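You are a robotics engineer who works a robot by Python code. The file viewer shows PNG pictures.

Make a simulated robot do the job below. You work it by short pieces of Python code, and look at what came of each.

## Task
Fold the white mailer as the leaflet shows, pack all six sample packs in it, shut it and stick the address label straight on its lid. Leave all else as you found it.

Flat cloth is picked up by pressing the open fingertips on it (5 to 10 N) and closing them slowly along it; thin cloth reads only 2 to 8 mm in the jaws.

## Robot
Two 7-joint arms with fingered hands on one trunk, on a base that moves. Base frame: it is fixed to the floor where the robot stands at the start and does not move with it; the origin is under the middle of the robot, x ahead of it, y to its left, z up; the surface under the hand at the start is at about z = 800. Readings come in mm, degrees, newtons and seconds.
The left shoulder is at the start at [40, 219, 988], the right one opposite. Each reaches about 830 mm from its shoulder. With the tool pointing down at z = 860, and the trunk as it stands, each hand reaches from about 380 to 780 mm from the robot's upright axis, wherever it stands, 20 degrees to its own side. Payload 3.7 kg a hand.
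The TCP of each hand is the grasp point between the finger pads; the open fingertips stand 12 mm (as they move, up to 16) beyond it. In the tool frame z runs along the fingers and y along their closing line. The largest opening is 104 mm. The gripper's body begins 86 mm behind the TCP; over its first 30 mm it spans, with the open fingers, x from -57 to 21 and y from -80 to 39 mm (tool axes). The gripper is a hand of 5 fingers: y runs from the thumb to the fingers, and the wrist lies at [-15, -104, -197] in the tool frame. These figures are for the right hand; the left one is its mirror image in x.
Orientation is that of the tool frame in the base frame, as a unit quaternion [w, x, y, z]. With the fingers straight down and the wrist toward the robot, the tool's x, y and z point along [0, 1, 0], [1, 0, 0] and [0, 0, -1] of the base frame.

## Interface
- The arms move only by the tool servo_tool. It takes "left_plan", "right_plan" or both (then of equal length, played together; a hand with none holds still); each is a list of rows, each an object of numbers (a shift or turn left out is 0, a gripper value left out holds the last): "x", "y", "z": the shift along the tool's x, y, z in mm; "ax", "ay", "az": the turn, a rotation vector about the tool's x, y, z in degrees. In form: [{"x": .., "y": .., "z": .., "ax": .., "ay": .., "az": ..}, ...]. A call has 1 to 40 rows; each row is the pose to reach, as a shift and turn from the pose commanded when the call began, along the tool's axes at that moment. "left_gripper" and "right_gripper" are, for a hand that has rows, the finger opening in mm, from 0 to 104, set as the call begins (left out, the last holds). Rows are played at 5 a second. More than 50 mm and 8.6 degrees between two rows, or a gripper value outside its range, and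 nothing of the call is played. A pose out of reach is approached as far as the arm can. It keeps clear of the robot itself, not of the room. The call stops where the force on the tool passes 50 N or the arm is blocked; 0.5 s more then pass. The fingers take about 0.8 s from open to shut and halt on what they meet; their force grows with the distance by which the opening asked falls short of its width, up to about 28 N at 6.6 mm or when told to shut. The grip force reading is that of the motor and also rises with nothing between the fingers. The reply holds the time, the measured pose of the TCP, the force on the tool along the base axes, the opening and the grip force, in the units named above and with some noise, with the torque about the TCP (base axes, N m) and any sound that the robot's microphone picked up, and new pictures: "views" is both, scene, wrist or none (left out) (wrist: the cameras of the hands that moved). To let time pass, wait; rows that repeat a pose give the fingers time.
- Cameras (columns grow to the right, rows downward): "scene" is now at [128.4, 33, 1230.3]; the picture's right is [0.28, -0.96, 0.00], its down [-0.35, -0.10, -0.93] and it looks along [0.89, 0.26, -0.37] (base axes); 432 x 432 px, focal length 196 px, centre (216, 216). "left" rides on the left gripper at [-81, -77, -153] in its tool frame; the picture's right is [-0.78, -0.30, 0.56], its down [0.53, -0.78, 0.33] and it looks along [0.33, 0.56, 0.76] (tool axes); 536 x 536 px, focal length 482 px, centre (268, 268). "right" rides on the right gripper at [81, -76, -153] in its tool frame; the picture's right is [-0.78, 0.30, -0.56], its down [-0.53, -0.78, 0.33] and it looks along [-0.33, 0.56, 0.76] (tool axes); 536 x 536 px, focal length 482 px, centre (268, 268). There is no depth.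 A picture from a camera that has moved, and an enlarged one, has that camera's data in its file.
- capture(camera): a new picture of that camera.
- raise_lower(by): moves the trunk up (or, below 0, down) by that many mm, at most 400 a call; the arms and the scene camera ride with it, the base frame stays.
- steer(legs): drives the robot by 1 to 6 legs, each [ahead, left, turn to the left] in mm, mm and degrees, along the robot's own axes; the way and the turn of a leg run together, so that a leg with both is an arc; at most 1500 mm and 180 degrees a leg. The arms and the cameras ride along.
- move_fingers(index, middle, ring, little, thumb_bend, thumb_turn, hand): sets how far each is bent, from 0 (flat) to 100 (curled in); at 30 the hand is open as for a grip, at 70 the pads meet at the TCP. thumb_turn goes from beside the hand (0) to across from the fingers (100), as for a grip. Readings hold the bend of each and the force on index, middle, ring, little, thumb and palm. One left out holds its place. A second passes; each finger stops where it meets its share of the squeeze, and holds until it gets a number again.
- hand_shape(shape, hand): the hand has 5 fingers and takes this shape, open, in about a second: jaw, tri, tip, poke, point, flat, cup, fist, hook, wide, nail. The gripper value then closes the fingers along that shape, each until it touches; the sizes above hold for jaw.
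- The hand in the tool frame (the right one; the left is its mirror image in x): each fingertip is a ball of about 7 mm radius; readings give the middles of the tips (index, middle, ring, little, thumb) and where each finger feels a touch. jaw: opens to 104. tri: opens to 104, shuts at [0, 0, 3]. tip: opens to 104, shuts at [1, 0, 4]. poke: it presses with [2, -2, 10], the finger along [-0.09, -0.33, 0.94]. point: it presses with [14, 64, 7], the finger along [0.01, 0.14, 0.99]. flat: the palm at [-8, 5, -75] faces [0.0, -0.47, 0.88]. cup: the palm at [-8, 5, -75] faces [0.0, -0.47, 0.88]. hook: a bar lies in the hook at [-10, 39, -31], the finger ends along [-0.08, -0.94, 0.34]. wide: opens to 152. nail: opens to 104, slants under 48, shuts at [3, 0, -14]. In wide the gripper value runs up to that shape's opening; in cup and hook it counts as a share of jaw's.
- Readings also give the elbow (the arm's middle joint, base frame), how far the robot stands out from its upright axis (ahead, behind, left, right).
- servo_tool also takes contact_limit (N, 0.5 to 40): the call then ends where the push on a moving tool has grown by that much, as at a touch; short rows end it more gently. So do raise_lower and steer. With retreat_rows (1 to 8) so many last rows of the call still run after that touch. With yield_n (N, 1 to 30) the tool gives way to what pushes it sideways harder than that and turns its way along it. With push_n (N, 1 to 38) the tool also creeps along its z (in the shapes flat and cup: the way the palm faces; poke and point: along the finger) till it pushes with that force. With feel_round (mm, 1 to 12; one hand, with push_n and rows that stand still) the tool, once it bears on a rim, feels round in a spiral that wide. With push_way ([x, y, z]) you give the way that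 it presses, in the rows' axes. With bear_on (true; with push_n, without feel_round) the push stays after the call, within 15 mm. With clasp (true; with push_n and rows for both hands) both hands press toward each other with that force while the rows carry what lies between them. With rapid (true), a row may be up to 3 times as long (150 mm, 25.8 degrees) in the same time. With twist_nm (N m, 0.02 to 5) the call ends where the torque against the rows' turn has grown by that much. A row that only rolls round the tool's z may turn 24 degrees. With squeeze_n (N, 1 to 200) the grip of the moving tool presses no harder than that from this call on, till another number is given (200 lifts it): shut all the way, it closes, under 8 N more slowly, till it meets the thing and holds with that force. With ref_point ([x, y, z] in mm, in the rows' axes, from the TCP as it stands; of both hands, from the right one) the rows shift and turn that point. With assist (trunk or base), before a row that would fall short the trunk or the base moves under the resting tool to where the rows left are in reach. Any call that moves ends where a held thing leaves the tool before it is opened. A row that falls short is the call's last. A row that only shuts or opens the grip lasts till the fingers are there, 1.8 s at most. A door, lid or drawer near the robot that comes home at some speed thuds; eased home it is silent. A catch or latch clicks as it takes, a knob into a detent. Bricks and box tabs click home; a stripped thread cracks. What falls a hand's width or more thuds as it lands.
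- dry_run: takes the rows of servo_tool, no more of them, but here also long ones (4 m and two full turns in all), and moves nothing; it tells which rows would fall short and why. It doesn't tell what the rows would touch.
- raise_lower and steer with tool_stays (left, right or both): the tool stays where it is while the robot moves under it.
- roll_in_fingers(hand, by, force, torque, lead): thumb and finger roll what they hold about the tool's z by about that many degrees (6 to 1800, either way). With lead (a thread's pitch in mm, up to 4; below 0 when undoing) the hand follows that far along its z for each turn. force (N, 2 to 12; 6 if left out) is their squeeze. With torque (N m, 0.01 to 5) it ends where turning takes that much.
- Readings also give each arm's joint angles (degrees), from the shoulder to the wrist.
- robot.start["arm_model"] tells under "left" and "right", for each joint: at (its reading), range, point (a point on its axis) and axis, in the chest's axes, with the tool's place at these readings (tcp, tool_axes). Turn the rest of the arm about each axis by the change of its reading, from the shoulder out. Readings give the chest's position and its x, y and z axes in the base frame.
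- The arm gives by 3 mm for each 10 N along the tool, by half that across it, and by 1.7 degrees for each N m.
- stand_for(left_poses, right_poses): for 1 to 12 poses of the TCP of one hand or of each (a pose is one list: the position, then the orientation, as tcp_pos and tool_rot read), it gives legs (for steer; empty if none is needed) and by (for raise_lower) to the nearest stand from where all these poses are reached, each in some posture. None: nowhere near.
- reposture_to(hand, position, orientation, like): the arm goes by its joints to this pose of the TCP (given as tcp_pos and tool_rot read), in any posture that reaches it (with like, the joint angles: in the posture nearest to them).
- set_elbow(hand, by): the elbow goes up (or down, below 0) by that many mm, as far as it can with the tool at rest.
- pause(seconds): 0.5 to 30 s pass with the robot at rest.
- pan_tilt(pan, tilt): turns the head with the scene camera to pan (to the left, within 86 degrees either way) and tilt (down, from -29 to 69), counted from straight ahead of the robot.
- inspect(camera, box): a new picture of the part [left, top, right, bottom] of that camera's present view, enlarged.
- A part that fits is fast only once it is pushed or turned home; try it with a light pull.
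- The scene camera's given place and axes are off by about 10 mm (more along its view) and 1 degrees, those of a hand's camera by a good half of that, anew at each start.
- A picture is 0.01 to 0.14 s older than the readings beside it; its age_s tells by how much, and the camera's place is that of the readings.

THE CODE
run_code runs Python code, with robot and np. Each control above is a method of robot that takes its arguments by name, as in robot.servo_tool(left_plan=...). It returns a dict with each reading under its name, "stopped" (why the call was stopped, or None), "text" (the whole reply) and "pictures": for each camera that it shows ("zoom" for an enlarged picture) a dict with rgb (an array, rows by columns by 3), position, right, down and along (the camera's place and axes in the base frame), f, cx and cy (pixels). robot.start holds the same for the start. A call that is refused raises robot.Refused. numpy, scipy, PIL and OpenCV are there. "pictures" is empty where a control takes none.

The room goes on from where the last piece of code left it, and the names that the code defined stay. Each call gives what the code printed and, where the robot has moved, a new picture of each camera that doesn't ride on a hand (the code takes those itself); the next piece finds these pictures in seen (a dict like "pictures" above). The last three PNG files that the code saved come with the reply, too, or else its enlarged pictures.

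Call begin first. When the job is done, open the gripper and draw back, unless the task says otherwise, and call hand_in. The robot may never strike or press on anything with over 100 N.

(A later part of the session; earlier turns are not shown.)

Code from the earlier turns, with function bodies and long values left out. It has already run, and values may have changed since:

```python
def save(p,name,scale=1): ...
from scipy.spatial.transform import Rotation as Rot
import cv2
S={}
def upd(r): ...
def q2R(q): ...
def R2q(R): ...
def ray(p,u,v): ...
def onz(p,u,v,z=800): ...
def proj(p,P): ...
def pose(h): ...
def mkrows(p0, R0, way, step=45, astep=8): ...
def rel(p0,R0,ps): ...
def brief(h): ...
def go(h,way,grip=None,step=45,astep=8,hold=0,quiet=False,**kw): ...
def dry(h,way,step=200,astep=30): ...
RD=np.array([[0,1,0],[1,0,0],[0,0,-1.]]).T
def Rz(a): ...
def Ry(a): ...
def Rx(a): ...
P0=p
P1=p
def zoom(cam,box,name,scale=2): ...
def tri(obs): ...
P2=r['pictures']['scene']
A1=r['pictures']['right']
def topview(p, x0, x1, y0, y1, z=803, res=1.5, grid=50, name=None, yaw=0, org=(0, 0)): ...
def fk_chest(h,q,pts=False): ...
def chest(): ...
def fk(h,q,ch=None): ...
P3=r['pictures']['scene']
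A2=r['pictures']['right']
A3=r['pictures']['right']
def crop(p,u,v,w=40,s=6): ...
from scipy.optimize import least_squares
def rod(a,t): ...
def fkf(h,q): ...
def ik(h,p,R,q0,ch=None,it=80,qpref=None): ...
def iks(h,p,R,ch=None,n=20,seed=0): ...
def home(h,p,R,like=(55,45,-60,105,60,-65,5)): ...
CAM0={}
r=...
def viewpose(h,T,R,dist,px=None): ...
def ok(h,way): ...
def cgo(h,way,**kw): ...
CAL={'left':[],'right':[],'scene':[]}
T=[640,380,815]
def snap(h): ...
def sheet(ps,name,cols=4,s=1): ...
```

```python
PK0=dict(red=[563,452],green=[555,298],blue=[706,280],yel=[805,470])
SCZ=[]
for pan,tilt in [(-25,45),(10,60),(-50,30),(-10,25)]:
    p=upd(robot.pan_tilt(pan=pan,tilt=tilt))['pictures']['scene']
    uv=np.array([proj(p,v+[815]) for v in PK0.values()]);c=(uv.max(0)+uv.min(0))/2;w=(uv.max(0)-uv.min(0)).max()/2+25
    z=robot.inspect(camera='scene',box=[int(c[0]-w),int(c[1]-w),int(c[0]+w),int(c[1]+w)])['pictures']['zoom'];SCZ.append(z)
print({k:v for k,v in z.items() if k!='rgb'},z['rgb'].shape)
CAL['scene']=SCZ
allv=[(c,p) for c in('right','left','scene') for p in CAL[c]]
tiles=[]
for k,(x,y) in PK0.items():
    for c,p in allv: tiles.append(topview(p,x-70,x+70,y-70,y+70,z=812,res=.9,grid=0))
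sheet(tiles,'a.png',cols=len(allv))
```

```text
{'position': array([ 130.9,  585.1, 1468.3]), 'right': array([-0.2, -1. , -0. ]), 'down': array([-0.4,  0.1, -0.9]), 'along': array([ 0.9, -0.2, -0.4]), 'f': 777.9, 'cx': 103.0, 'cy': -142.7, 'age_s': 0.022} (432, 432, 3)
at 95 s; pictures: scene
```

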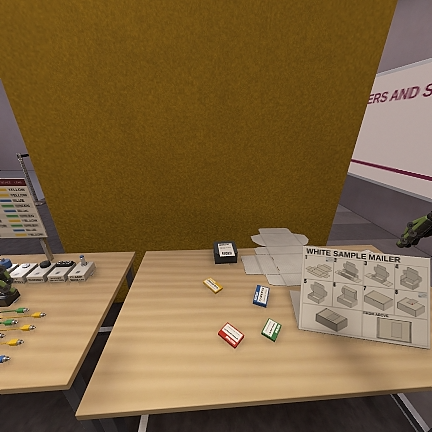

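View /workdir/runs/start0/a.png

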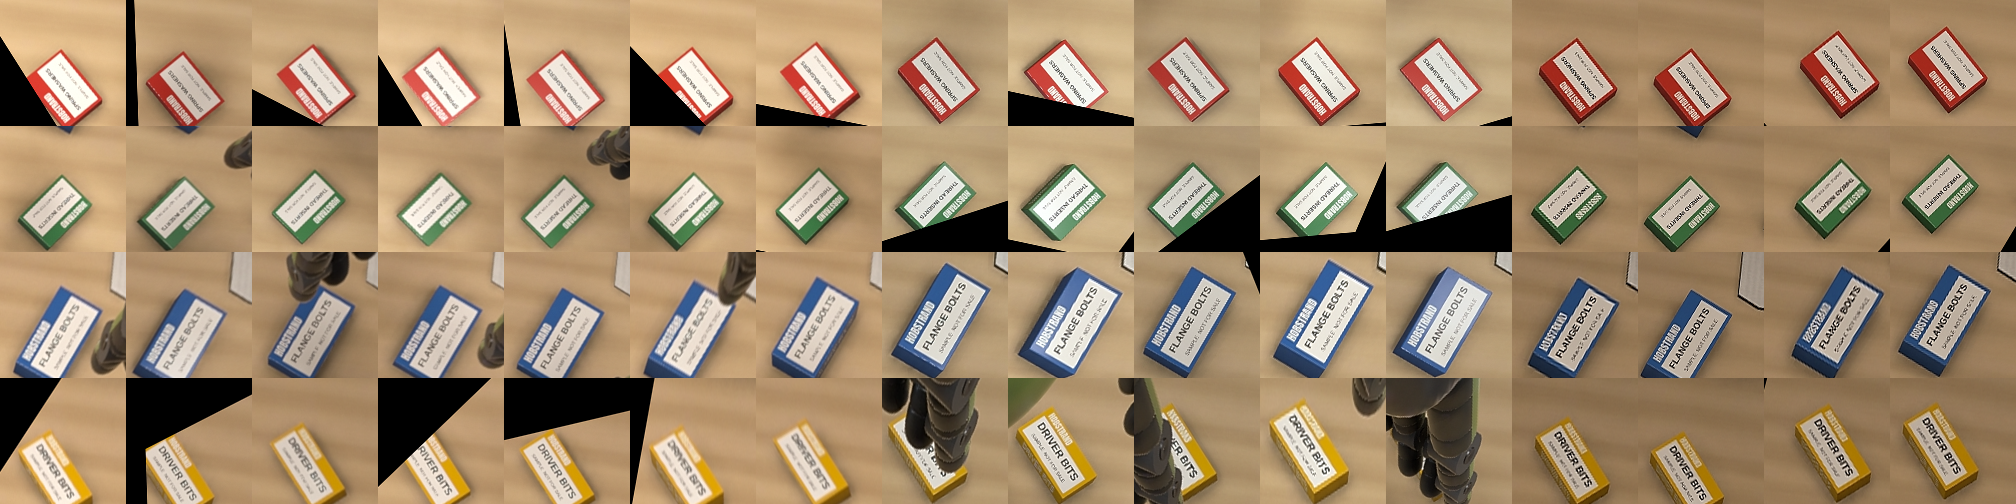

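```python
def g(im): return cv2.GaussianBlur(im.astype(np.float32).mean(2),(0,0),1.5)
ref={'red':10,'green':3,'blue':10,'yel':10}
cen={'red':(1326-1260,78),'green':(436-378,205-126),'blue':(1326-1260,312-252),'yel':(1308-1260,440-378)}
OBS=[]
for k,(x,y) in PK0.items():
    cx=x+70-cen[k][1]/.9;cy=y+70-cen[k][0]/.9
    tpl=g(topview(allv[ref[k]][1],cx-24,cx+24,cy-24,cy+24,z=812,res=3,grid=0))
    yy,xx=np.mgrid[:144,:144];mask=(((yy-71.5)**2+(xx-71.5)**2)<72**2).astype(np.float32)
    for i,(c,p) in enumerate(allv):
        im=g(topview(p,cx-70,cx+70,cy-70,cy+70,z=812,res=3,grid=0))
        m=cv2.matchTemplate(im,tpl,cv2.TM_CCOEFF_NORMED,mask=mask);m[~np.isfinite(m)]=0;m[m>1.01]=0
        _,mx,_,(u,v)=cv2.minMaxLoc(m)
        X=cx+70-(v+72)/3;Y=cy+70-(u+72)/3
        if mx>.75: OBS.append((k,i,proj(p,[X,Y,812]),mx))
    print(k,[(o[1],round(o[3],2)) for o in OBS if o[0]==k])
DEL={c:np.zeros(6) for c in CAL}
def fix(p,c,d=None):
    if p.get('fixed'): return p
    d=DEL[c] if d is None else d
    C=np.array([p['right'],p['down'],p['along']]).T;C2=C@Rot.from_rotvec(np.radians(d[3:])).as_matrix()
    q=dict(p);q['position']=np.array(p['position'])+C@d[:3];q['right'],q['down'],q['along']=C2.T;q['fixed']=True;return q
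names=list(PK0);cams=['right','left','scene']
def resid(x):
    r=[]
    F=[fix(p,c,x[6*cams.index(c):6*cams.index(c)+6]) for c,p in allv]
    for k,i,uv,mx in OBS:
        j=18+3*names.index(k);r+=list((proj(F[i],x[j:j+3])-uv)*482/F[i]['f'])
    r+=list(x[:18]/np.tile([8,8,8,1.5,1.5,1.5],3))
    return np.array(r)
x0=np.r_[np.zeros(18),np.array([v+[812] for v in PK0.values()]).ravel()]
s=least_squares(resid,x0,loss='soft_l1');rr=resid(s.x)[:-18].reshape(-1,2)
print(np.round(s.x[:18].reshape(3,6),2).tolist(),s.x[18:].reshape(-1,3),np.sqrt((rr**2).mean()))
print([(o[0],o[1],round(float(np.linalg.norm(e)),1)) for o,e in zip(OBS,rr) if np.linalg.norm(e)>1])
print(np.sqrt(np.diag(np.linalg.inv(s.jac.T@s.jac)))*.5)
```

```text
red [(0, 0.86), (1, 0.87), (2, 0.88), (3, 0.88), (4, 0.87), (5, 0.86), (6, 0.89), (7, 0.98), (8, 0.98), (9, 0.97), (10, 1.0), (11, 0.97), (12, 0.79), (14, 0.87), (15, 0.85)]
green [(0, 0.93), (1, 0.97), (2, 0.98), (3, 1.0), (4, 0.99), (5, 0.94), (6, 0.97), (7, 0.93), (8, 0.93), (9, 0.94), (10, 0.91), (11, 0.86), (12, 0.89), (13, 0.88), (14, 0.93), (15, 0.92)]
blue [(0, 0.85), (1, 0.85), (2, 0.85), (3, 0.85), (4, 0.84), (5, 0.86), (6, 0.86), (7, 0.97), (8, 0.96), (9, 0.94), (10, 1.0), (11, 0.94), (14, 0.81), (15, 0.77)]
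yel [(0, 0.84), (1, 0.79), (2, 0.83), (3, 0.76), (4, 0.79), (5, 0.84), (6, 0.86), (8, 0.91), (10, 1.0), (12, 0.78), (14, 0.86), (15, 0.82)]
[[-1.32, -4.87, -10.23, 0.18, -0.04, -0.16], [4.91, 1.35, 5.84, -0.3, 0.54, 0.21], [-2.33, 7.04, -27.98, 0.11, -0.36, -0.96]] [[539.3 452.8 811. ]
 [540.  309.  810.4]
 [689.6 290.5 815.6]
 [786.9 490.4 811.2]] 0.6412537727199005
[('red', 8, 1.2), ('red', 10, 1.1), ('green', 5, 1.2), ('green', 8, 1.2), ('green', 11, 4.5), ('blue', 5, 1.0), ('blue', 10, 1.0), ('yel', 0, 1.0), ('yel', 1, 1.1), ('yel', 4, 1.1), ('yel', 10, 1.5)]
[1.1 1.  1.2 0.1 0.1 0.1 1.6 1.4 1.1 0.2 0.2 0.1 2.1 2.4 1.  0.2 0.1 0.1
 0.3 0.3 0.5 0.4 0.3 0.6 0.5 0.4 0.6 0.7 0.5 0.7]
at 95 s; pictures: none, as the robot has not moved
```

```python
for i,c in enumerate(cams): DEL[c]=s.x[6*i:6*i+6].copy()
FA1,FA2,FA3=[fix(p,'right') for p in(A1,A2,A3)];FP0,FP1,FP2,FP3=[fix(p,'scene') for p in(P0,P1,P2,P3)]
mp={id(A1):FA1,id(A2):FA2,id(A3):FA3}
c={'bFL':[(A1,159,379),(A2,537,408),(A3,199,338)],
'bBL':[(A1,356,297),(A2,459,201)],
'bBR':[(A1,525,571),(A2,683,217),(A3,244,58)],
'bFR':[(A1,359,691),(A2,752,386),(A3,395,214)],
'endL1':[(A1,28,155),(A2,315,420)],
'endR1':[(A1,496,884),(A2,856,368),(A3,475,153)],
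'endR2':[(A1,628,756),(A2,802,232),(A3,362,30)],
'earFL':[(A1,4,313),(A2,478,504),(A3,194,466)],
'fwL':[(A1,49,431),(A3,293,426)],
'fwR':[(A1,263,757),(A3,461,287)],
'bwL':[(A1,438,273),(A2,433,108)],
'dust2':[(A1,455,173),(A2,320,15)],}
for k,o in c.items(): print(k,tri([(mp[id(p)],u/2,v/2) for p,u,v in o]))
print('leaflet TL',tri([(FA3,629/2,242/2),(FP0,150.5,167),(FP1,138.5,145),(FP3,251.5,156.5)]))
print('leaflet TR',tri([(FA3,873/2,164/2),(FP0,285,186),(FP1,300.5,158.5),(FP3,353.5,154.5)]))
print('leaflet BL',tri([(FA3,499/2,687/2),(FP0,148,252),(FP1,129.5,251.5)]))
print('leaflet BR',tri([(FP3,345.5,225.5),(FP0,264,277),(FP1,280,282)]))
print('foot',onz(FA3,326/2,455/2,800),onz(FA3,499/2,687/2,800))
print('table corners',onz(FP3,67,338),onz(FP3,92,191),onz(FP3,414,224),onz(FP0,374,312),onz(FP0,304,175),onz(FP0,52,171))
def cap(c): return fix(robot.capture(camera=c)['pictures'][c],c)
def zoom(cam,box,name=None,scale=2):
    z=fix(robot.inspect(camera=cam,box=[int(b) for b in box])['pictures']['zoom'],cam)
    if name: save(z,name,scale)
    return z
def head(pan,tilt): return fix(upd(robot.pan_tilt(pan=pan,tilt=tilt))['pictures']['scene'],'scene')
```

```text
bFL (array([809.4, 143.5, 802.5]), [0.8, 0.8, 0.6])
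bBL (array([977.2, 127.3, 801.4]), [0.6, 0.6])
bBR (array([ 953. , -119.8,  802.6]), [0.8, 0.7, 0.7])
bFR (array([ 786.5, -104.7,  802.8]), [0.5, 1.1, 0.9])
endL1 (array([833.3, 310.9, 800. ]), [0.9, 0.9])
endR1 (array([ 779.1, -274.2,  802.3]), [0.5, 0.9, 0.7])
endR2 (array([ 927. , -286. ,  805.9]), [0.4, 0.7, 0.6])
earFL (array([755.5, 224.3, 801.1]), [0.7, 0.7, 0.2])
fwL (array([731.3, 148. , 801.4]), [1.1, 1.0])
fwR (array([708.5, -95.7, 803.5]), [0.7, 0.5])
bwL (array([1056.7,  112. ,  801.2]), [0.3, 0.4])
dust2 (array([1133.2,  176.6,  800.9]), [1.0, 1.4])
leaflet TL (array([ 665.3,  164. , 1066. ]), [0.3, 0.6, 1.0, 1.1])
leaflet TR (array([ 530.7, -233.9, 1065.9]), [1.3, 1.0, 0.1, 1.2])
leaflet BL (array([520.9, 209. , 803.5]), [0.6, 0.3, 0.6])
leaflet BR (array([ 387.2, -186.7,  808. ]), [1.3, 1.8, 0.3])
foot [702.1 147.8 800. ] [520.  205.5 800. ]
table corners [394.1 897.  800. ] [1102.3  830.3  800. ] [ 266.7 -484.1  800. ] [ 266.9 -483.7  800. ] [ 981.3 -558.7  800. ] [1105.4  833.7  800. ]
at 95 s; pictures: none, as the robot has not moved
```

```python
TYAW=-5.3;TO=np.array([317.4,63.9,0]);RT=Rz(TYAW)
def W(p): return TO+RT@np.array(p,float)      # table frame -> base
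def Tb(p): return RT.T@(np.array(p,float)-TO)  # base -> table frame
def tview(p,x0,x1,y0,y1,z=802,**k): return topview(p,x0,x1,y0,y1,z=z,yaw=TYAW,org=TO[:2],**k)
p=head(-20,42)
tview(p,-50,1000,-600,900,res=1,grid=100,name='a.png')
tview(FP2,-50,1000,-600,900,res=1,grid=100,name='b.png')
LEAF0=dict(TL=np.array([665.3,164,1066]),TR=np.array([530.7,-233.9,1066]),BL=np.array([520.5,207,800]),BR=np.array([386.5,-190,800]))
for k,v in LEAF0.items(): print(k,Tb(v))
print(S['robot x, y, heading'])
```

```text
TL [ 337.2  131.8 1066. ]
TR [ 239.9 -276.8 1066. ]
BL [189.  161.2 800. ]
BR [  92.3 -246.4  800. ]
[1.5, 603.7, -0.2]
at 96 s; pictures: scene, a.png, b.png
```

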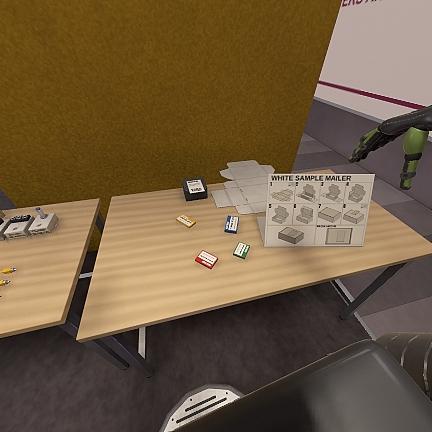

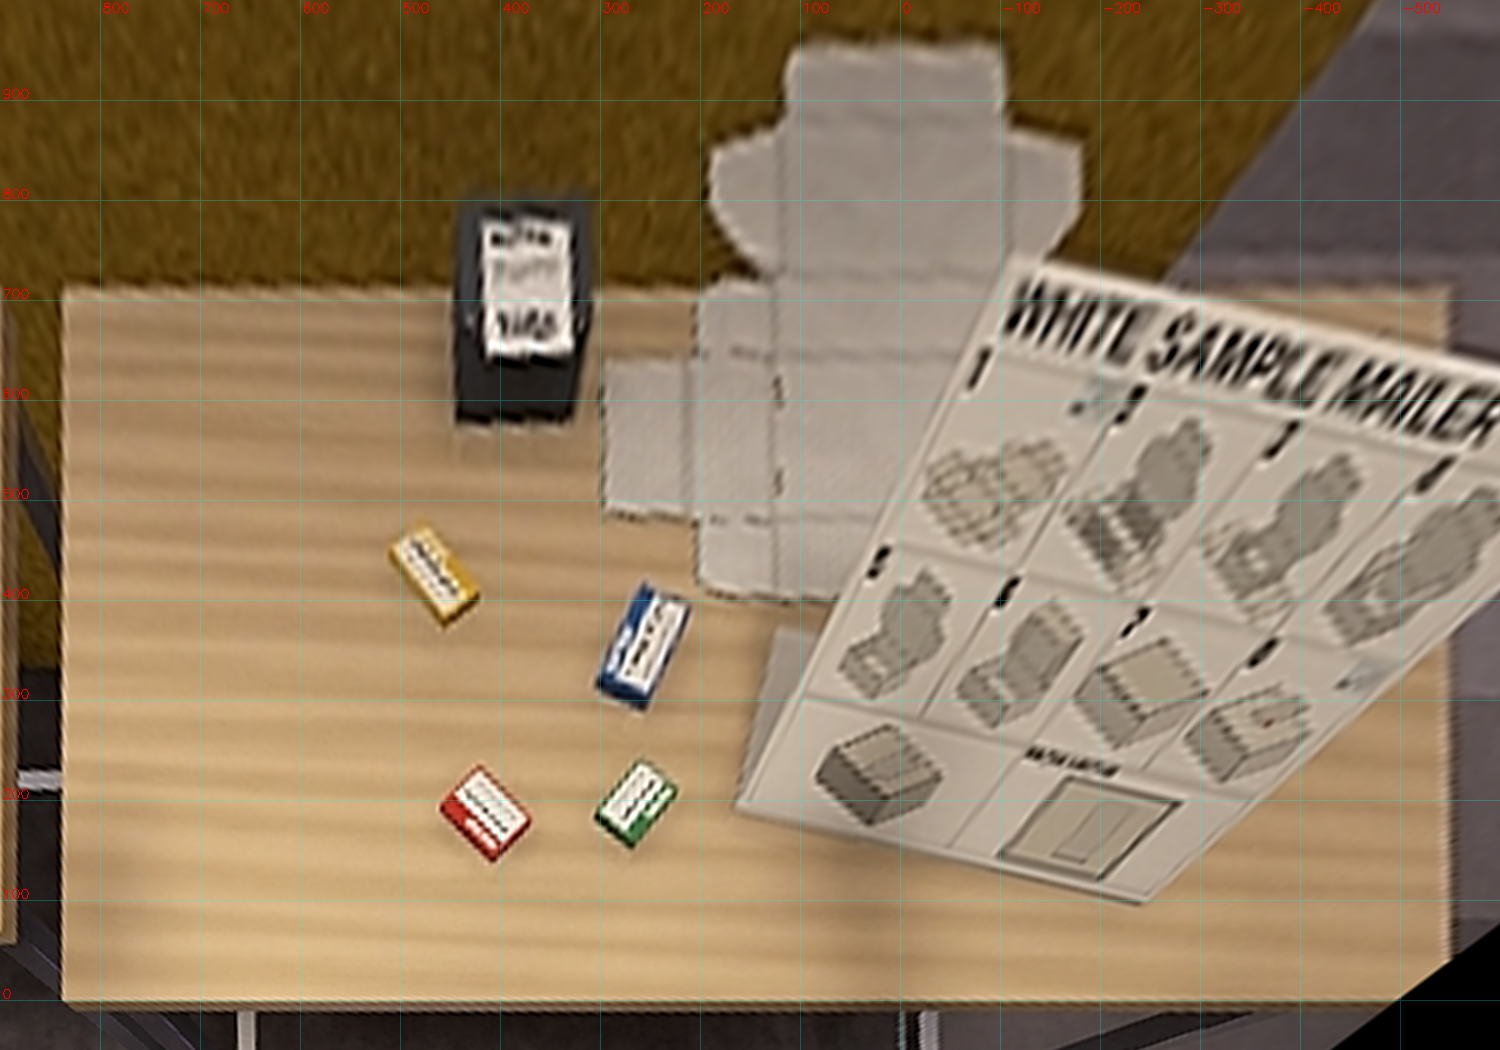

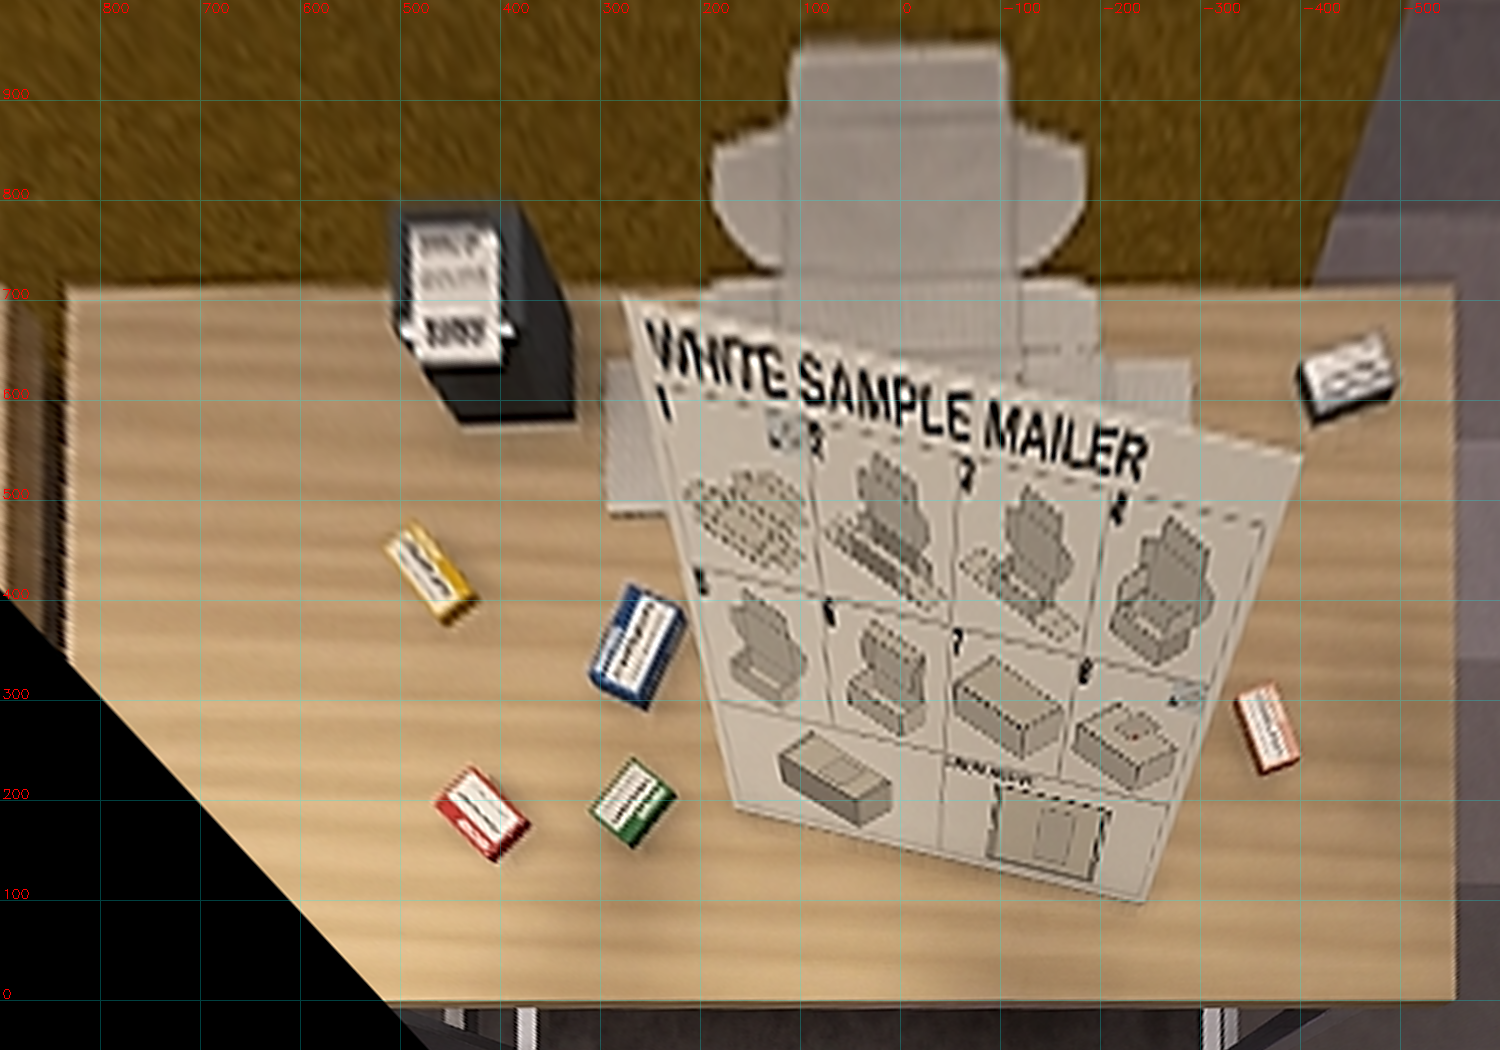

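```python
def rpose(): return np.array(S['robot x, y, heading'],float)
def drive(xT,yT,hT=0,**kw):
    x,y,hd=rpose();t=W([xT,yT,0]);d=Rz(-hd)@np.array([t[0]-x,t[1]-y,0]);turn=TYAW+hT-hd
    legs=[[float(d[0]),float(d[1]),0]] if abs(turn)<.7 else [[float(d[0]),float(d[1]),0],[0,0,float(turn)]]
    r=upd(robot.steer(legs=legs,**kw));x,y,hd=rpose();print('robot T',Tb([x,y,0])[:2],round(hd-TYAW,1),r['stopped'],S['stands out'])
    return r
cgo('right',([400,300,1250],Rz(20)@RD))
cgo('left',([380,900,1250],Rz(-30)@RD))
drive(-330,150)
p=head(0,69);save(p,'a.png',2)
print(p['position'],onz(p,216,330,300),onz(p,216,330,200))
```

```text
right t=97.4 p=[399.7, 297.4, 1251.4] q=[0.0, 0.576, 0.817, -0.002] F=[-0.7, -0.5, 0.6] w=104.1 gf=0.0 stop=None
left t=99.1 p=[382.5, 899.7, 1252.3] q=[0.0, 0.866, 0.5, -0.001] F=[0.7, -0.5, -0.2] w=103.7 gf=0.0 stop=None
robot T [-327.6  149.4] 0.2 None [479.0, 289.0, 593.0, 589.0]
[  72.2  237.7 1421.4] [-103.8  249.3  300. ] [-119.5  250.3  200. ]
at 104 s; pictures: scene, a.png
```

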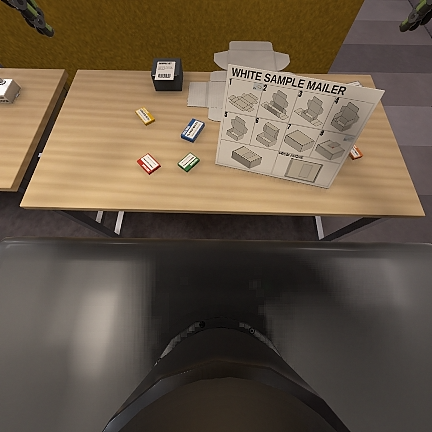

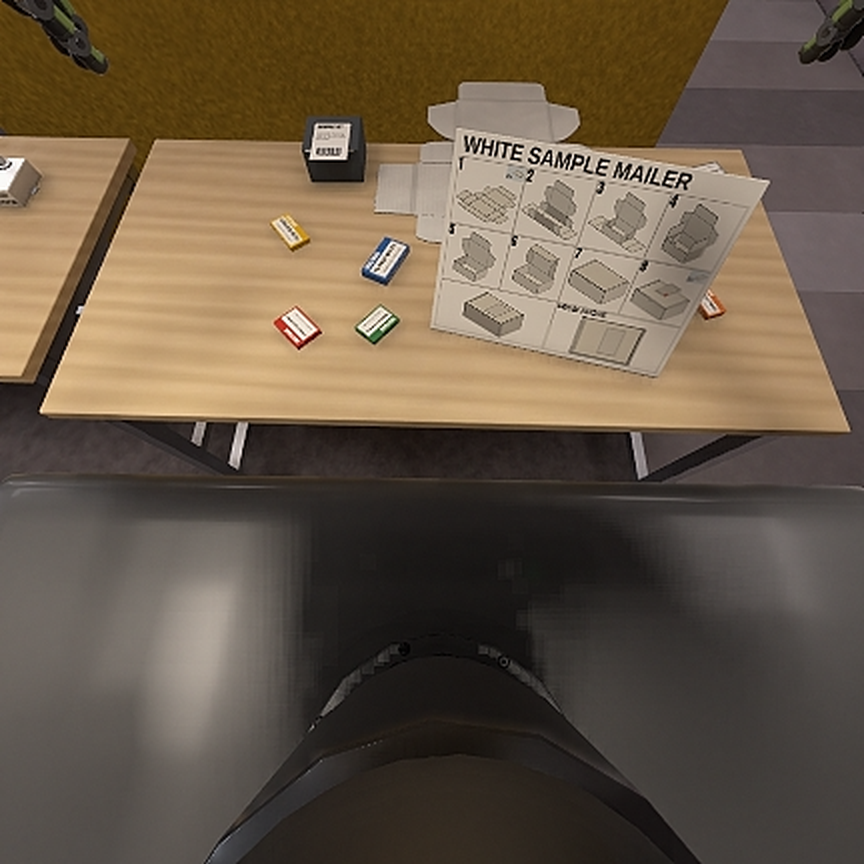

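```python
t0=S['time_s'];drive(-250,110);print(S['time_s']-t0)
LC=(LEAF0['TL']+LEAF0['TR'])/2
RL=Rz(-18.7)@Ry(29.6)@RD
pg=LC+RL@np.array([0,1.5,35])
pre=pg-RL@np.array([0,0,85])
print(pg,pre)
print(ok('right',[(pre+[0,0,40],RL),(pre,RL),(pg,RL),(pg+[0,0,100],RL)]))
cgo('right',[(pre+[0,0,40],RL),(pre,RL)],grip=60)
go('right',(pre,RL))
p=cap('right');save(p,'a.png',1.5)
print(proj(p,LC),proj(p,LC+RL@np.array([50,0,0])),S['right_joint angles'])
p=head(-20,40);zoom('scene',[130,110,330,310],'b.png')
```

```text
robot T [-250.8  109. ] 0.5 None [481.0, 288.0, 591.0, 591.0]
1.7000000000000028
[ 582.9  -29.8 1034.8] [ 622.6  -43.3 1108.7]
True
right t=107.9 p=[620.6, -44.5, 1110.6] q=[-0.207, 0.787, 0.562, -0.15] F=[-0.2, -0.1, -0.1] w=60.7 gf=0.1 stop=None
right t=108.3 p=[622.3, -42.7, 1108.9] q=[-0.208, 0.784, 0.566, -0.149] F=[-0.2, 0.4, 0.5] w=60.7 gf=0.0 stop=None
[215.8 388.3] [126.1 337.3] [95.2, 30.4, -78.8, 66.7, 83.1, -99.4, 49.0]
at 110 s; pictures: scene, a.png, b.png
```

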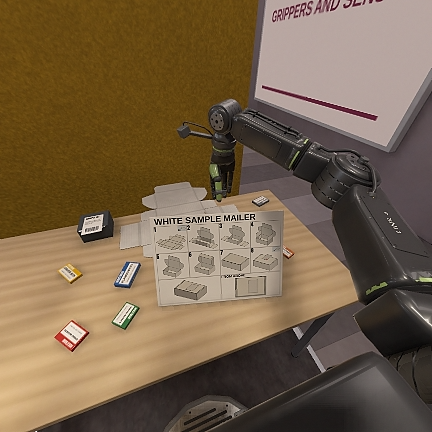

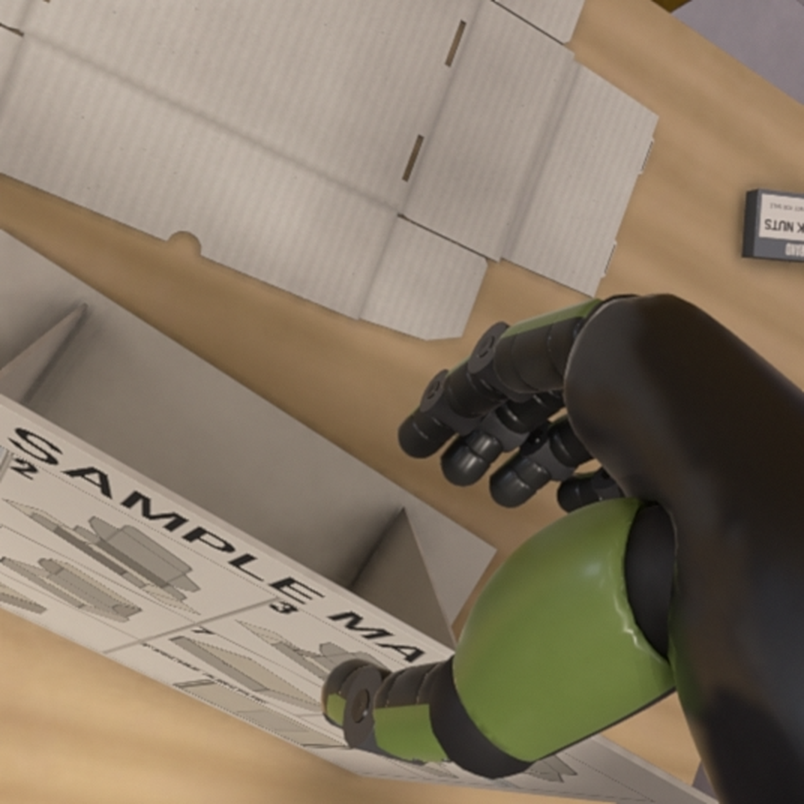

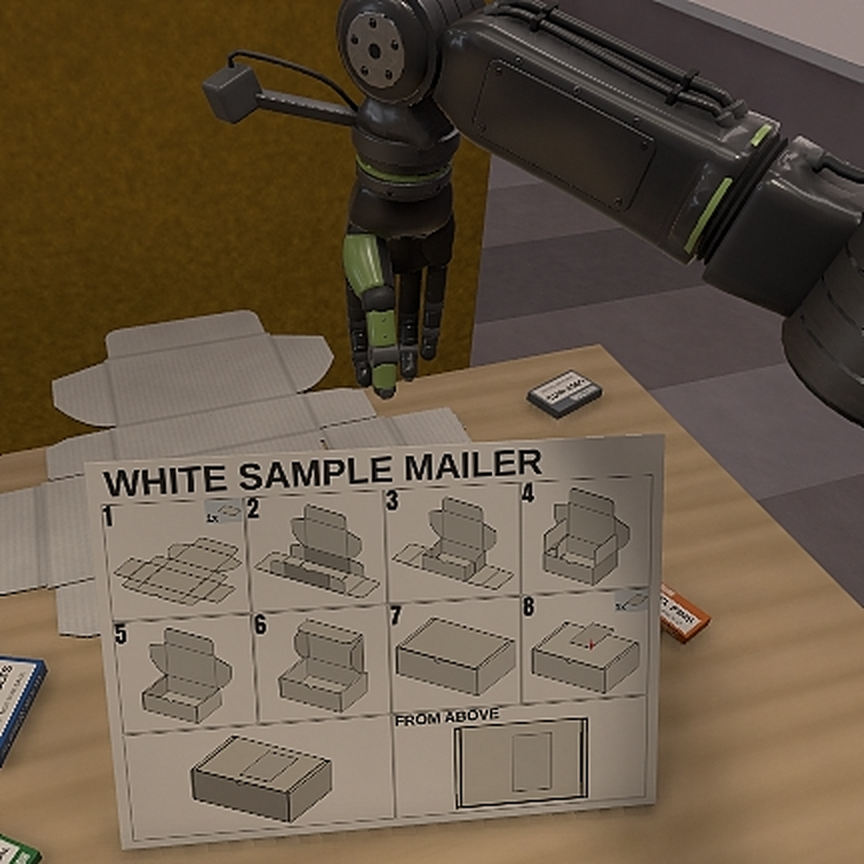

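```python
ZL=zoom('scene',[180,230,300,320])
r=go('right',(pg,RL),step=15,contact_limit=4)
r=go('right',(pg,RL),grip=0,hold=5)
print(S['right_finger forces'],S['right_fingertips'])
upd(robot.pause(seconds=1));print(brief('right'))
p,R=pose('right')
r=go('right',(p+[0,0,12],R),step=2,contact_limit=9)
upd(robot.pause(seconds=1));print(brief('right'),S['right_wrist_torque'])
zoom('scene',[130,110,330,310],'b.png');save(cap('right'),'a.png',1.5)
```

```text
right t=113.6 p=[583.4, -29.1, 1036.3] q=[-0.208, 0.788, 0.56, -0.147] F=[-0.2, -0.4, -0.5] w=60.7 gf=0.0 stop=None
right t=115.3 p=[583.0, -28.4, 1034.0] q=[-0.207, 0.785, 0.565, -0.149] F=[-0.3, 1.2, 0.5] w=8.5 gf=0.1 stop=None
[0.0, 0.0, 0.0, 0.0, 0.0, 0.0] [[6.2, 9.6, 5.7], [-11.1, 11.7, 4.2], [-27.7, 13.1, -0.2], [-43.5, 11.5, -12.0], [0.5, -15.4, 2.7]]
right t=116.4 p=[582.0, -29.0, 1033.9] q=[-0.207, 0.785, 0.565, -0.147] F=[-0.1, 0.7, 0.0] w=0.1 gf=28.4 stop=None
right t=117.8 p=[582.4, -28.4, 1046.1] q=[-0.207, 0.785, 0.565, -0.148] F=[0.5, 0.3, -2.1] w=0.1 gf=27.8 stop=None
right t=118.8 p=[582.3, -28.4, 1046.2] q=[-0.206, 0.786, 0.564, -0.147] F=[-0.6, -0.2, -2.5] w=0.1 gf=27.9 stop=None [-0.01, -0.07, 0.0]
at 119 s; pictures: scene, b.png, a.png
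```

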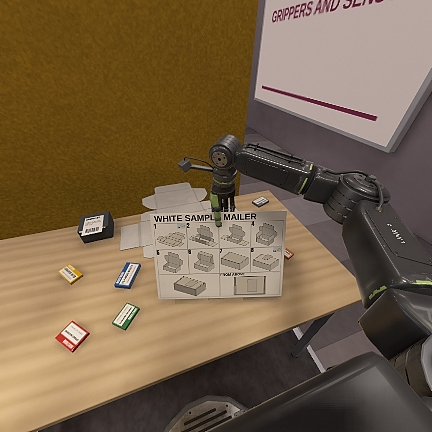

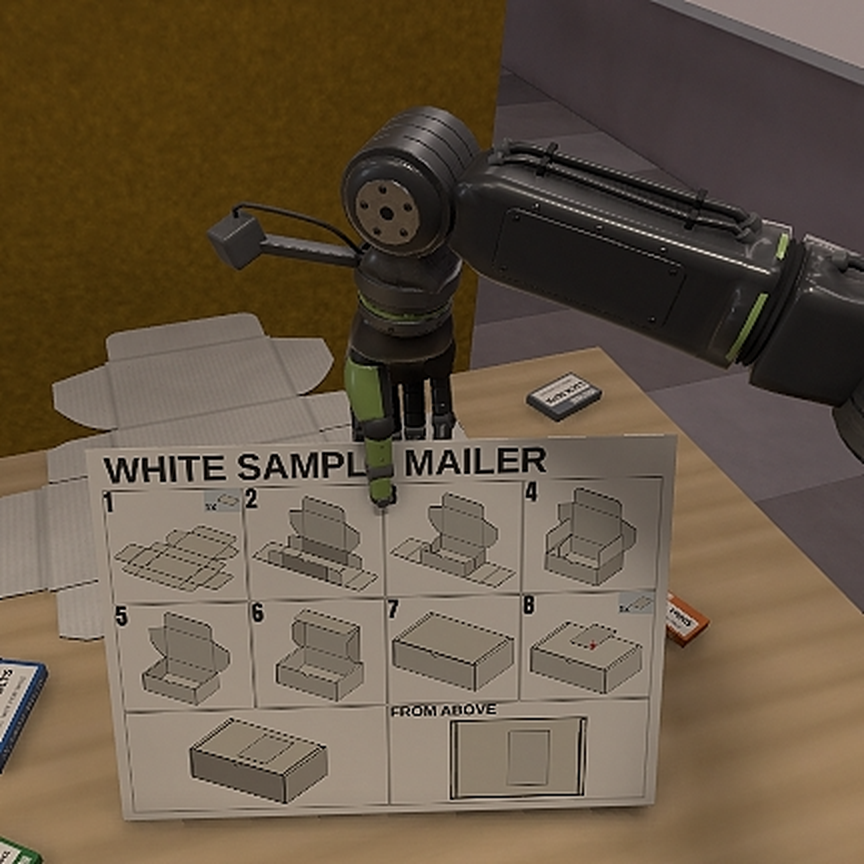

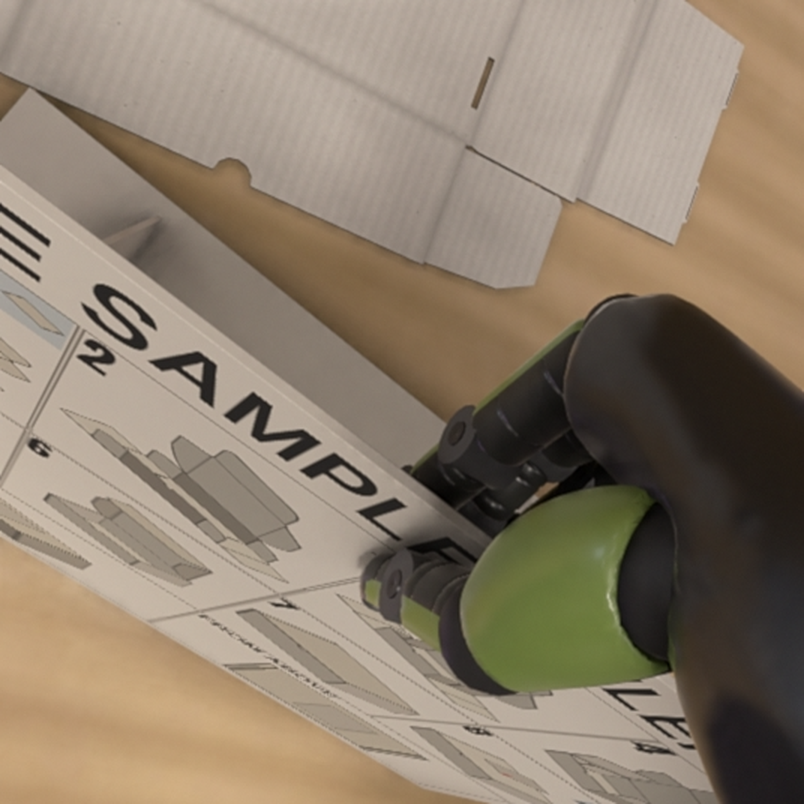

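```python
p,R=pose('right')
r=go('right',(p+[-15,0,80],R),step=8)
upd(robot.pause(seconds=1.5));print(brief('right'),S['right_wrist_torque'],S['right_finger forces'])
Zs=zoom('scene',[130,110,330,310],'b.png')
way=([520,330,1080],Rz(-80)@Ry(-10)@RD);
if ok('left',way):
    go('left',way);Zl=cap('left');save(Zl,'a.png',1.5)
```

```text
right t=121.4 p=[571.0, -28.9, 1125.1] q=[-0.205, 0.786, 0.564, -0.147] F=[0.4, 0.8, -2.7] w=0.1 gf=27.7 stop=None
right t=122.9 p=[571.1, -28.8, 1124.6] q=[-0.206, 0.786, 0.564, -0.148] F=[-0.4, -0.1, -2.2] w=0.1 gf=28.2 stop=None [0.03, -0.09, -0.04] [20.0, 3.6, 3.3, 0.1, 25.8, 0.0]
left t=124.8 p=[518.8, 332.0, 1074.4] q=[0.087, 0.993, 0.085, 0.008] F=[0.4, 0.6, 0.3] w=103.7 gf=0.0 stop=None
at 125 s; pictures: scene, b.png, a.png
```

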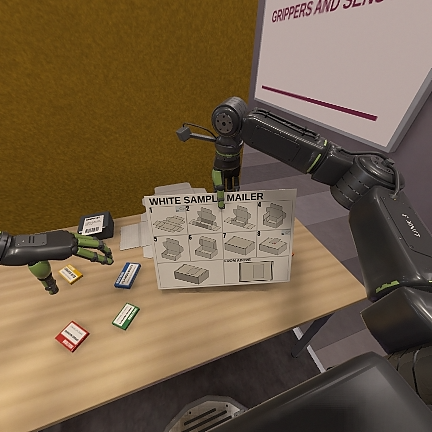

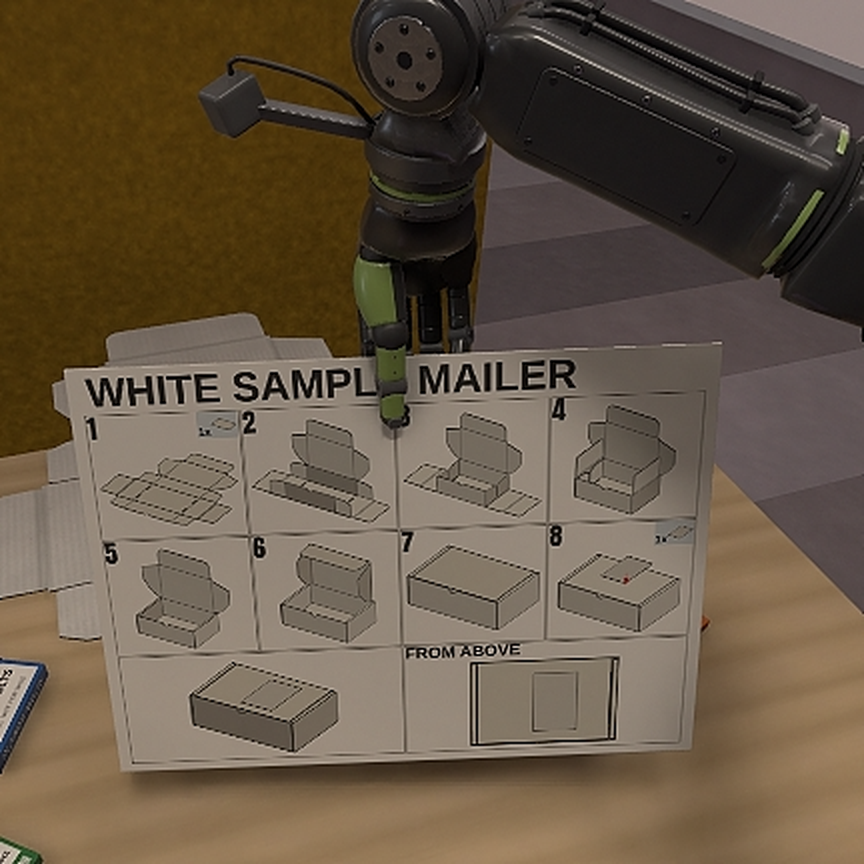

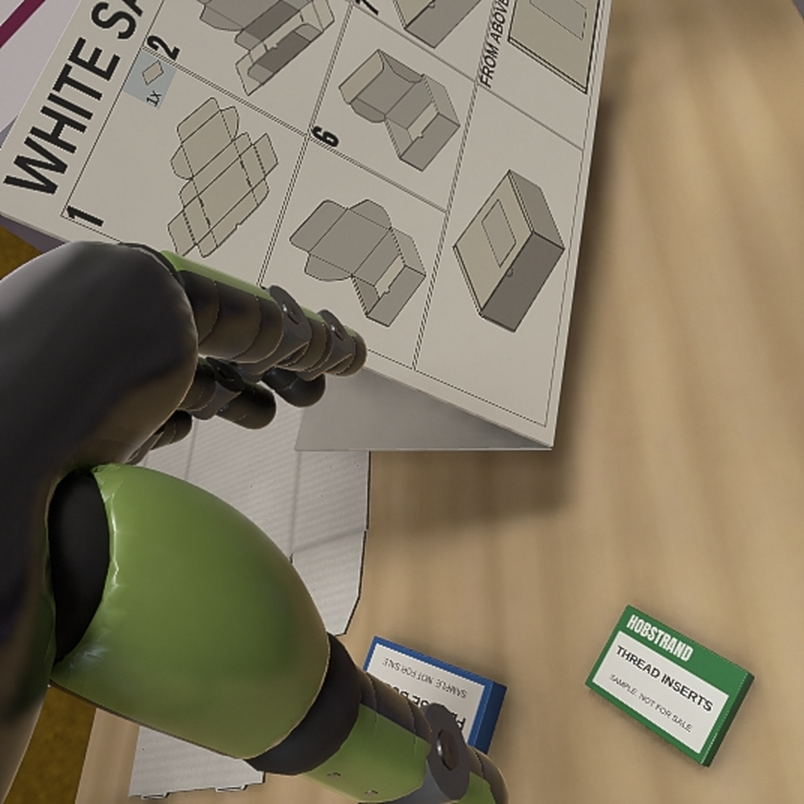

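```python
BLh=tri([(Zs,121/2,771/2),(Zl,553/1.5,447/1.5)]);print(BLh)
cgo('left',[([430,450,1200],Rz(-40)@RD),([380,560,1280],Rz(-10)@RD)])
# fit leaflet pose (420x305) from head picture
def fitrigid(obs,x0):
    def f(x):
        R=Rot.from_rotvec(x[3:]).as_matrix();return np.concatenate([proj(p,x[:3]+R@np.array(m))-np.array(uv) for p,m,uv in obs])
    s=least_squares(f,x0);return s.x[:3],Rot.from_rotvec(s.x[3:]).as_matrix(),np.abs(s.fun).max()
# model frame: origin at top centre, axes as the table (yaw 0), standing flat
LM=dict(TL=[0,210,0],TR=[0,-210,0],BL=[-151,210,-266],BR=[-151,-210,-266],FL=[39,210,-266],FR=[39,-210,-266])
t,R,e=fitrigid([(Zs,LM['TL'],(64/2,369/2)),(Zs,LM['TR'],(722/2,342/2)),(Zs,LM['BL'],(121/2,771/2)),(Zs,LM['BR'],(691/2,749/2)),(Zl,LM['BL'],(553/1.5,447/1.5)),(Zl,LM['FL'],(296/1.5,450/1.5))],np.r_[590,-35,1150,0,0,-.3])
print(t,Rot.from_matrix(R).as_euler('ZYX',degrees=True),e,[ (t+R@np.array(v)) for v in LM.values()])
```

```text
(array([542.5, 195.9, 874.5]), [1.7, 3.0])
left t=128.0 p=[380.7, 560.9, 1287.9] q=[-0.001, 0.766, 0.643, -0.001] F=[0.5, 0.1, 0.2] w=103.7 gf=0.2 stop=None
[ 580.   -35.9 1159. ] [-21.2  -6.6  -1.7] 2.718737227835277 [array([ 656.7,  159.5, 1152.7]), array([ 503.3, -231.3, 1165.4]), array([542.5, 195.2, 871.2]), array([ 389.1, -195.6,  883.9]), array([718.4, 126.9, 893.1]), array([ 565. , -263.9,  905.8])]
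at 128 s; pictures: scene
```

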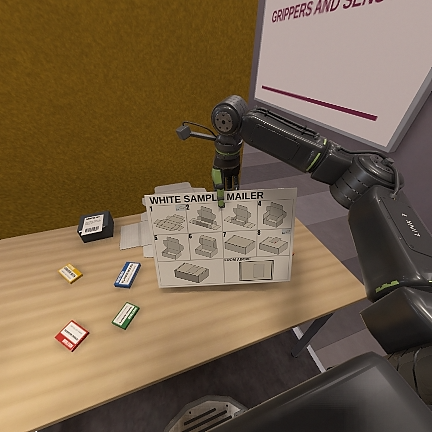

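```python
print('legs',Tb(onz(FP3,148,365,0)),Tb(onz(FP3,124,361,0)),Tb(onz(FP3,327,293,0)))
p,R=pose('right');LH=(R.T@(t-p),R.T@Rot.from_euler('ZYX',[-21.2,-6.6,-1.7],degrees=True).as_matrix())
def leafpose(top,yaw):
    Rl=Rz(yaw);Rh=Rl@LH[1].T;return np.array(top)-Rh@LH[0],Rh
way=[(p+[0,0,15],R),(W([230,0,1140]),Rz(50)@R),(W([220,30,1140]),Rz(100)@R)]
print(ok('right',way))
for w in way: print(ik('right',w[0],w[1],S['right_joint angles']))
```

```text
legs [ 35.1 794.4   0. ] [100.7 927.8   0. ] [  48.5 -512.8    0. ]
True
(array([110.3,  36.6, -97.1,  82.5,  98.8, -93.2,  59.1]), np.float64(3.5036819399548813e-13), 21.77885857548233, array([ 339.8, -221.2, 1322.3]))
(array([108.3,  28.6, -93. ,  85.1, 102.7, -90. ,  20.7]), np.float64(1.8822281187704085e-13), 25.01544044538072, array([ 366. , -184.4, 1321.7]))
(array([107.1,  22.9, -90.8,  84. , 108.1, -90.5, -23.9]), np.float64(4.337202420646017e-13), 24.541913906351937, array([ 381.5, -156.1, 1320.2]))
at 128 s; pictures: scene
```

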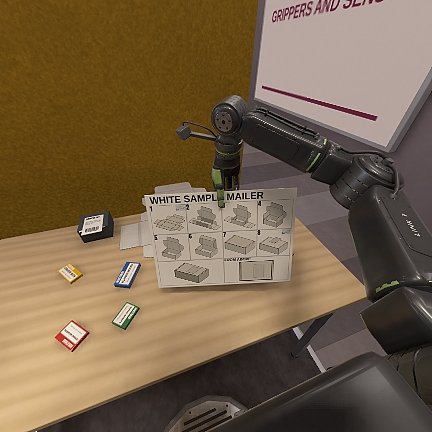

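```python
p,R=pose('right')
way=[(p+[0,0,15],R),(W([250,0,1140]),Rz(45)@R),(W([285,70,1140]),Rz(88)@R)]
cgo('right',way,step=10,astep=3)
drive(-285,380)
print(brief('right'))
drive(-285,655,15)
print(brief('right'),Tb(pose('right')[0]))
upd(robot.pause(seconds=1))
Zs=head(0,45);save(Zs,'a.png',2)
```

```text
right t=135.6 p=[604.9, 107.8, 1139.7] q=[-0.048, 0.174, 0.952, -0.249] F=[0.3, 0.2, -2.1] w=0.1 gf=27.4 stop=None
robot T [-282.7  375.4] 0.2 None [609.0, 289.0, 600.0, 325.0]
right t=137.9 p=[595.7, 373.2, 1139.3] q=[-0.049, 0.175, 0.952, -0.247] F=[-0.5, -0.9, -2.2] w=0.1 gf=28.1 stop=None
robot T [-283.3  652.7] 15.2 None [608.0, 289.0, 603.0, 322.0]
right t=141.6 p=[624.7, 788.2, 1139.9] q=[-0.016, 0.05, 0.966, -0.253] F=[-0.3, -0.3, -3.5] w=0.1 gf=27.9 stop=None [ 239.1  749.6 1139.9]
at 144 s; pictures: scene, a.png
```

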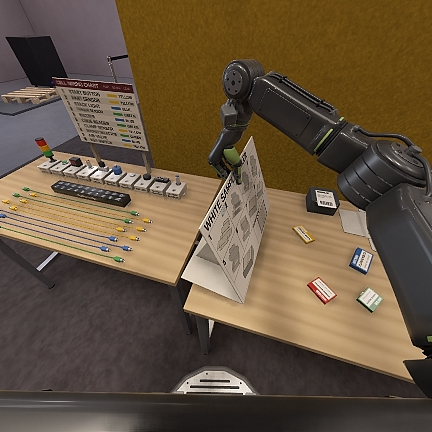

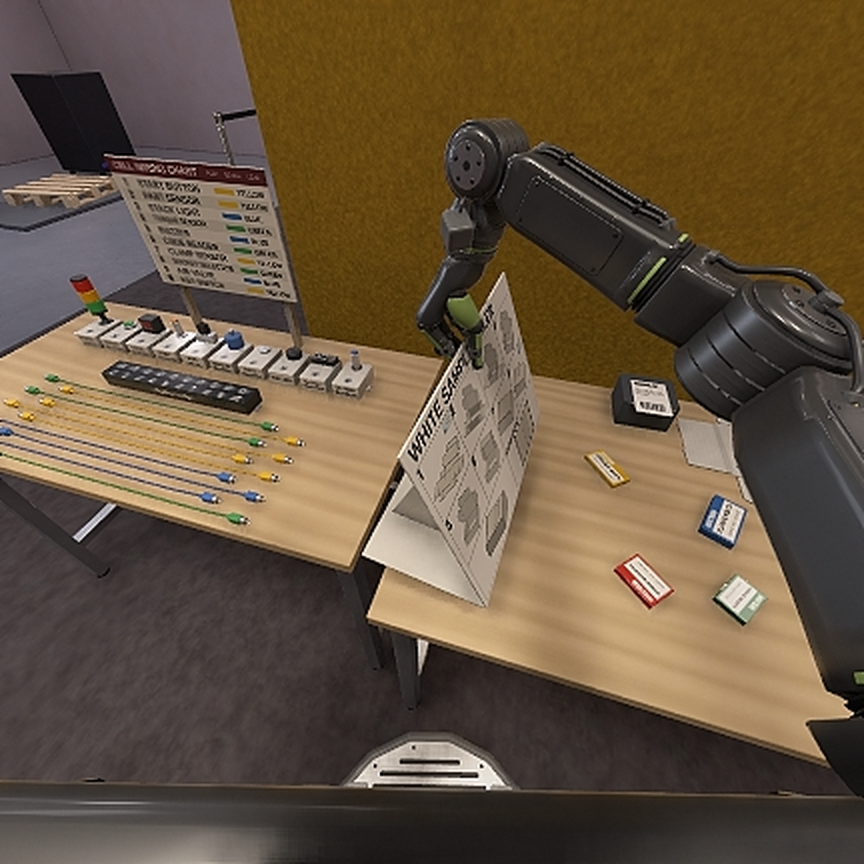

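```python
p,R=pose('right')
x0=np.r_[p+R@LH[0],Rot.from_matrix(R@LH[1]).as_rotvec()]
t,Rl,e=fitrigid([(Zs,LM['TL'],(398/2,458/2)),(Zs,LM['TR'],(503/2,272/2)),(Zs,LM['BL'],(487/2,605/2)),(Zs,LM['BR'],(539/2,415/2)),(Zs,LM['FL'],(362/2,555/2))],x0)
print(Tb(t),Tb(x0[:3]),Rot.from_matrix(RT.T@Rl).as_euler('ZYX',degrees=True),e,[Tb(t+Rl@np.array(v)) for v in LM.values()])
```

```text
[ 245.6  761.6 1168.4] [ 242.9  760.8 1173.1] [85.4 -7.6 -1.9] 1.036872553706246 [array([  36.5,  779.3, 1161.5]), array([ 454.8,  743.9, 1175.3]), array([ 36.1, 664.4, 878. ]), array([454.4, 629.1, 891.8]), array([ 51.2, 852.1, 903.2]), array([469.4, 816.8, 917. ])]
at 144 s; pictures: none, as the robot has not moved
```

```python
p,R=pose('right')
p1=p+RT@np.array([12,-32,-70])
cgo('right',(p1,R),step=10)
r=go('right',(p1+[0,0,-14],R),step=2,contact_limit=3)
upd(robot.pause(seconds=.6));print(brief('right'))
top=W([257,766,1066]);Rf=Rz(TYAW+85)@Ry(29.6)@RD
pf=top+Rf@np.array([0,1.5,36]);print(pf,pose('right')[0],np.degrees(Rot.from_matrix(Rf@R.T).as_rotvec()))
r=go('right',(pf+[0,0,1],R),step=4,contact_limit=6)
upd(robot.pause(seconds=.6));print(brief('right'),S['right_wrist_torque'])
Zs=zoom('scene',[150,130,330,330],'a.png')
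```

```text
right t=145.8 p=[634.4, 755.5, 1069.6] q=[-0.016, 0.05, 0.966, -0.253] F=[-0.5, -0.4, -3.7] w=0.1 gf=27.7 stop=None
right t=147.8 p=[634.2, 756.3, 1056.4] q=[-0.016, 0.05, 0.966, -0.254] F=[0.7, -0.5, -2.7] w=0.1 gf=27.4 stop=None
right t=148.4 p=[634.2, 756.3, 1056.7] q=[-0.016, 0.05, 0.966, -0.253] F=[0.5, 0.7, -3.1] w=0.1 gf=28.2 stop=None
[ 641.1  786.7 1034. ] [ 634.2  756.3 1056.7] [-0.3 -0.3 -4.3]
right t=150.9 p=[638.4, 785.3, 1034.8] q=[-0.017, 0.049, 0.966, -0.255] F=[0.5, 0.3, -0.3] w=0.1 gf=27.8 stop=None
right t=151.5 p=[638.5, 785.1, 1034.9] q=[-0.017, 0.049, 0.966, -0.253] F=[-0.1, 0.5, -0.3] w=0.1 gf=28.3 stop=None [-0.06, 0.13, 0.07]
at 152 s; pictures: scene, a.png
```

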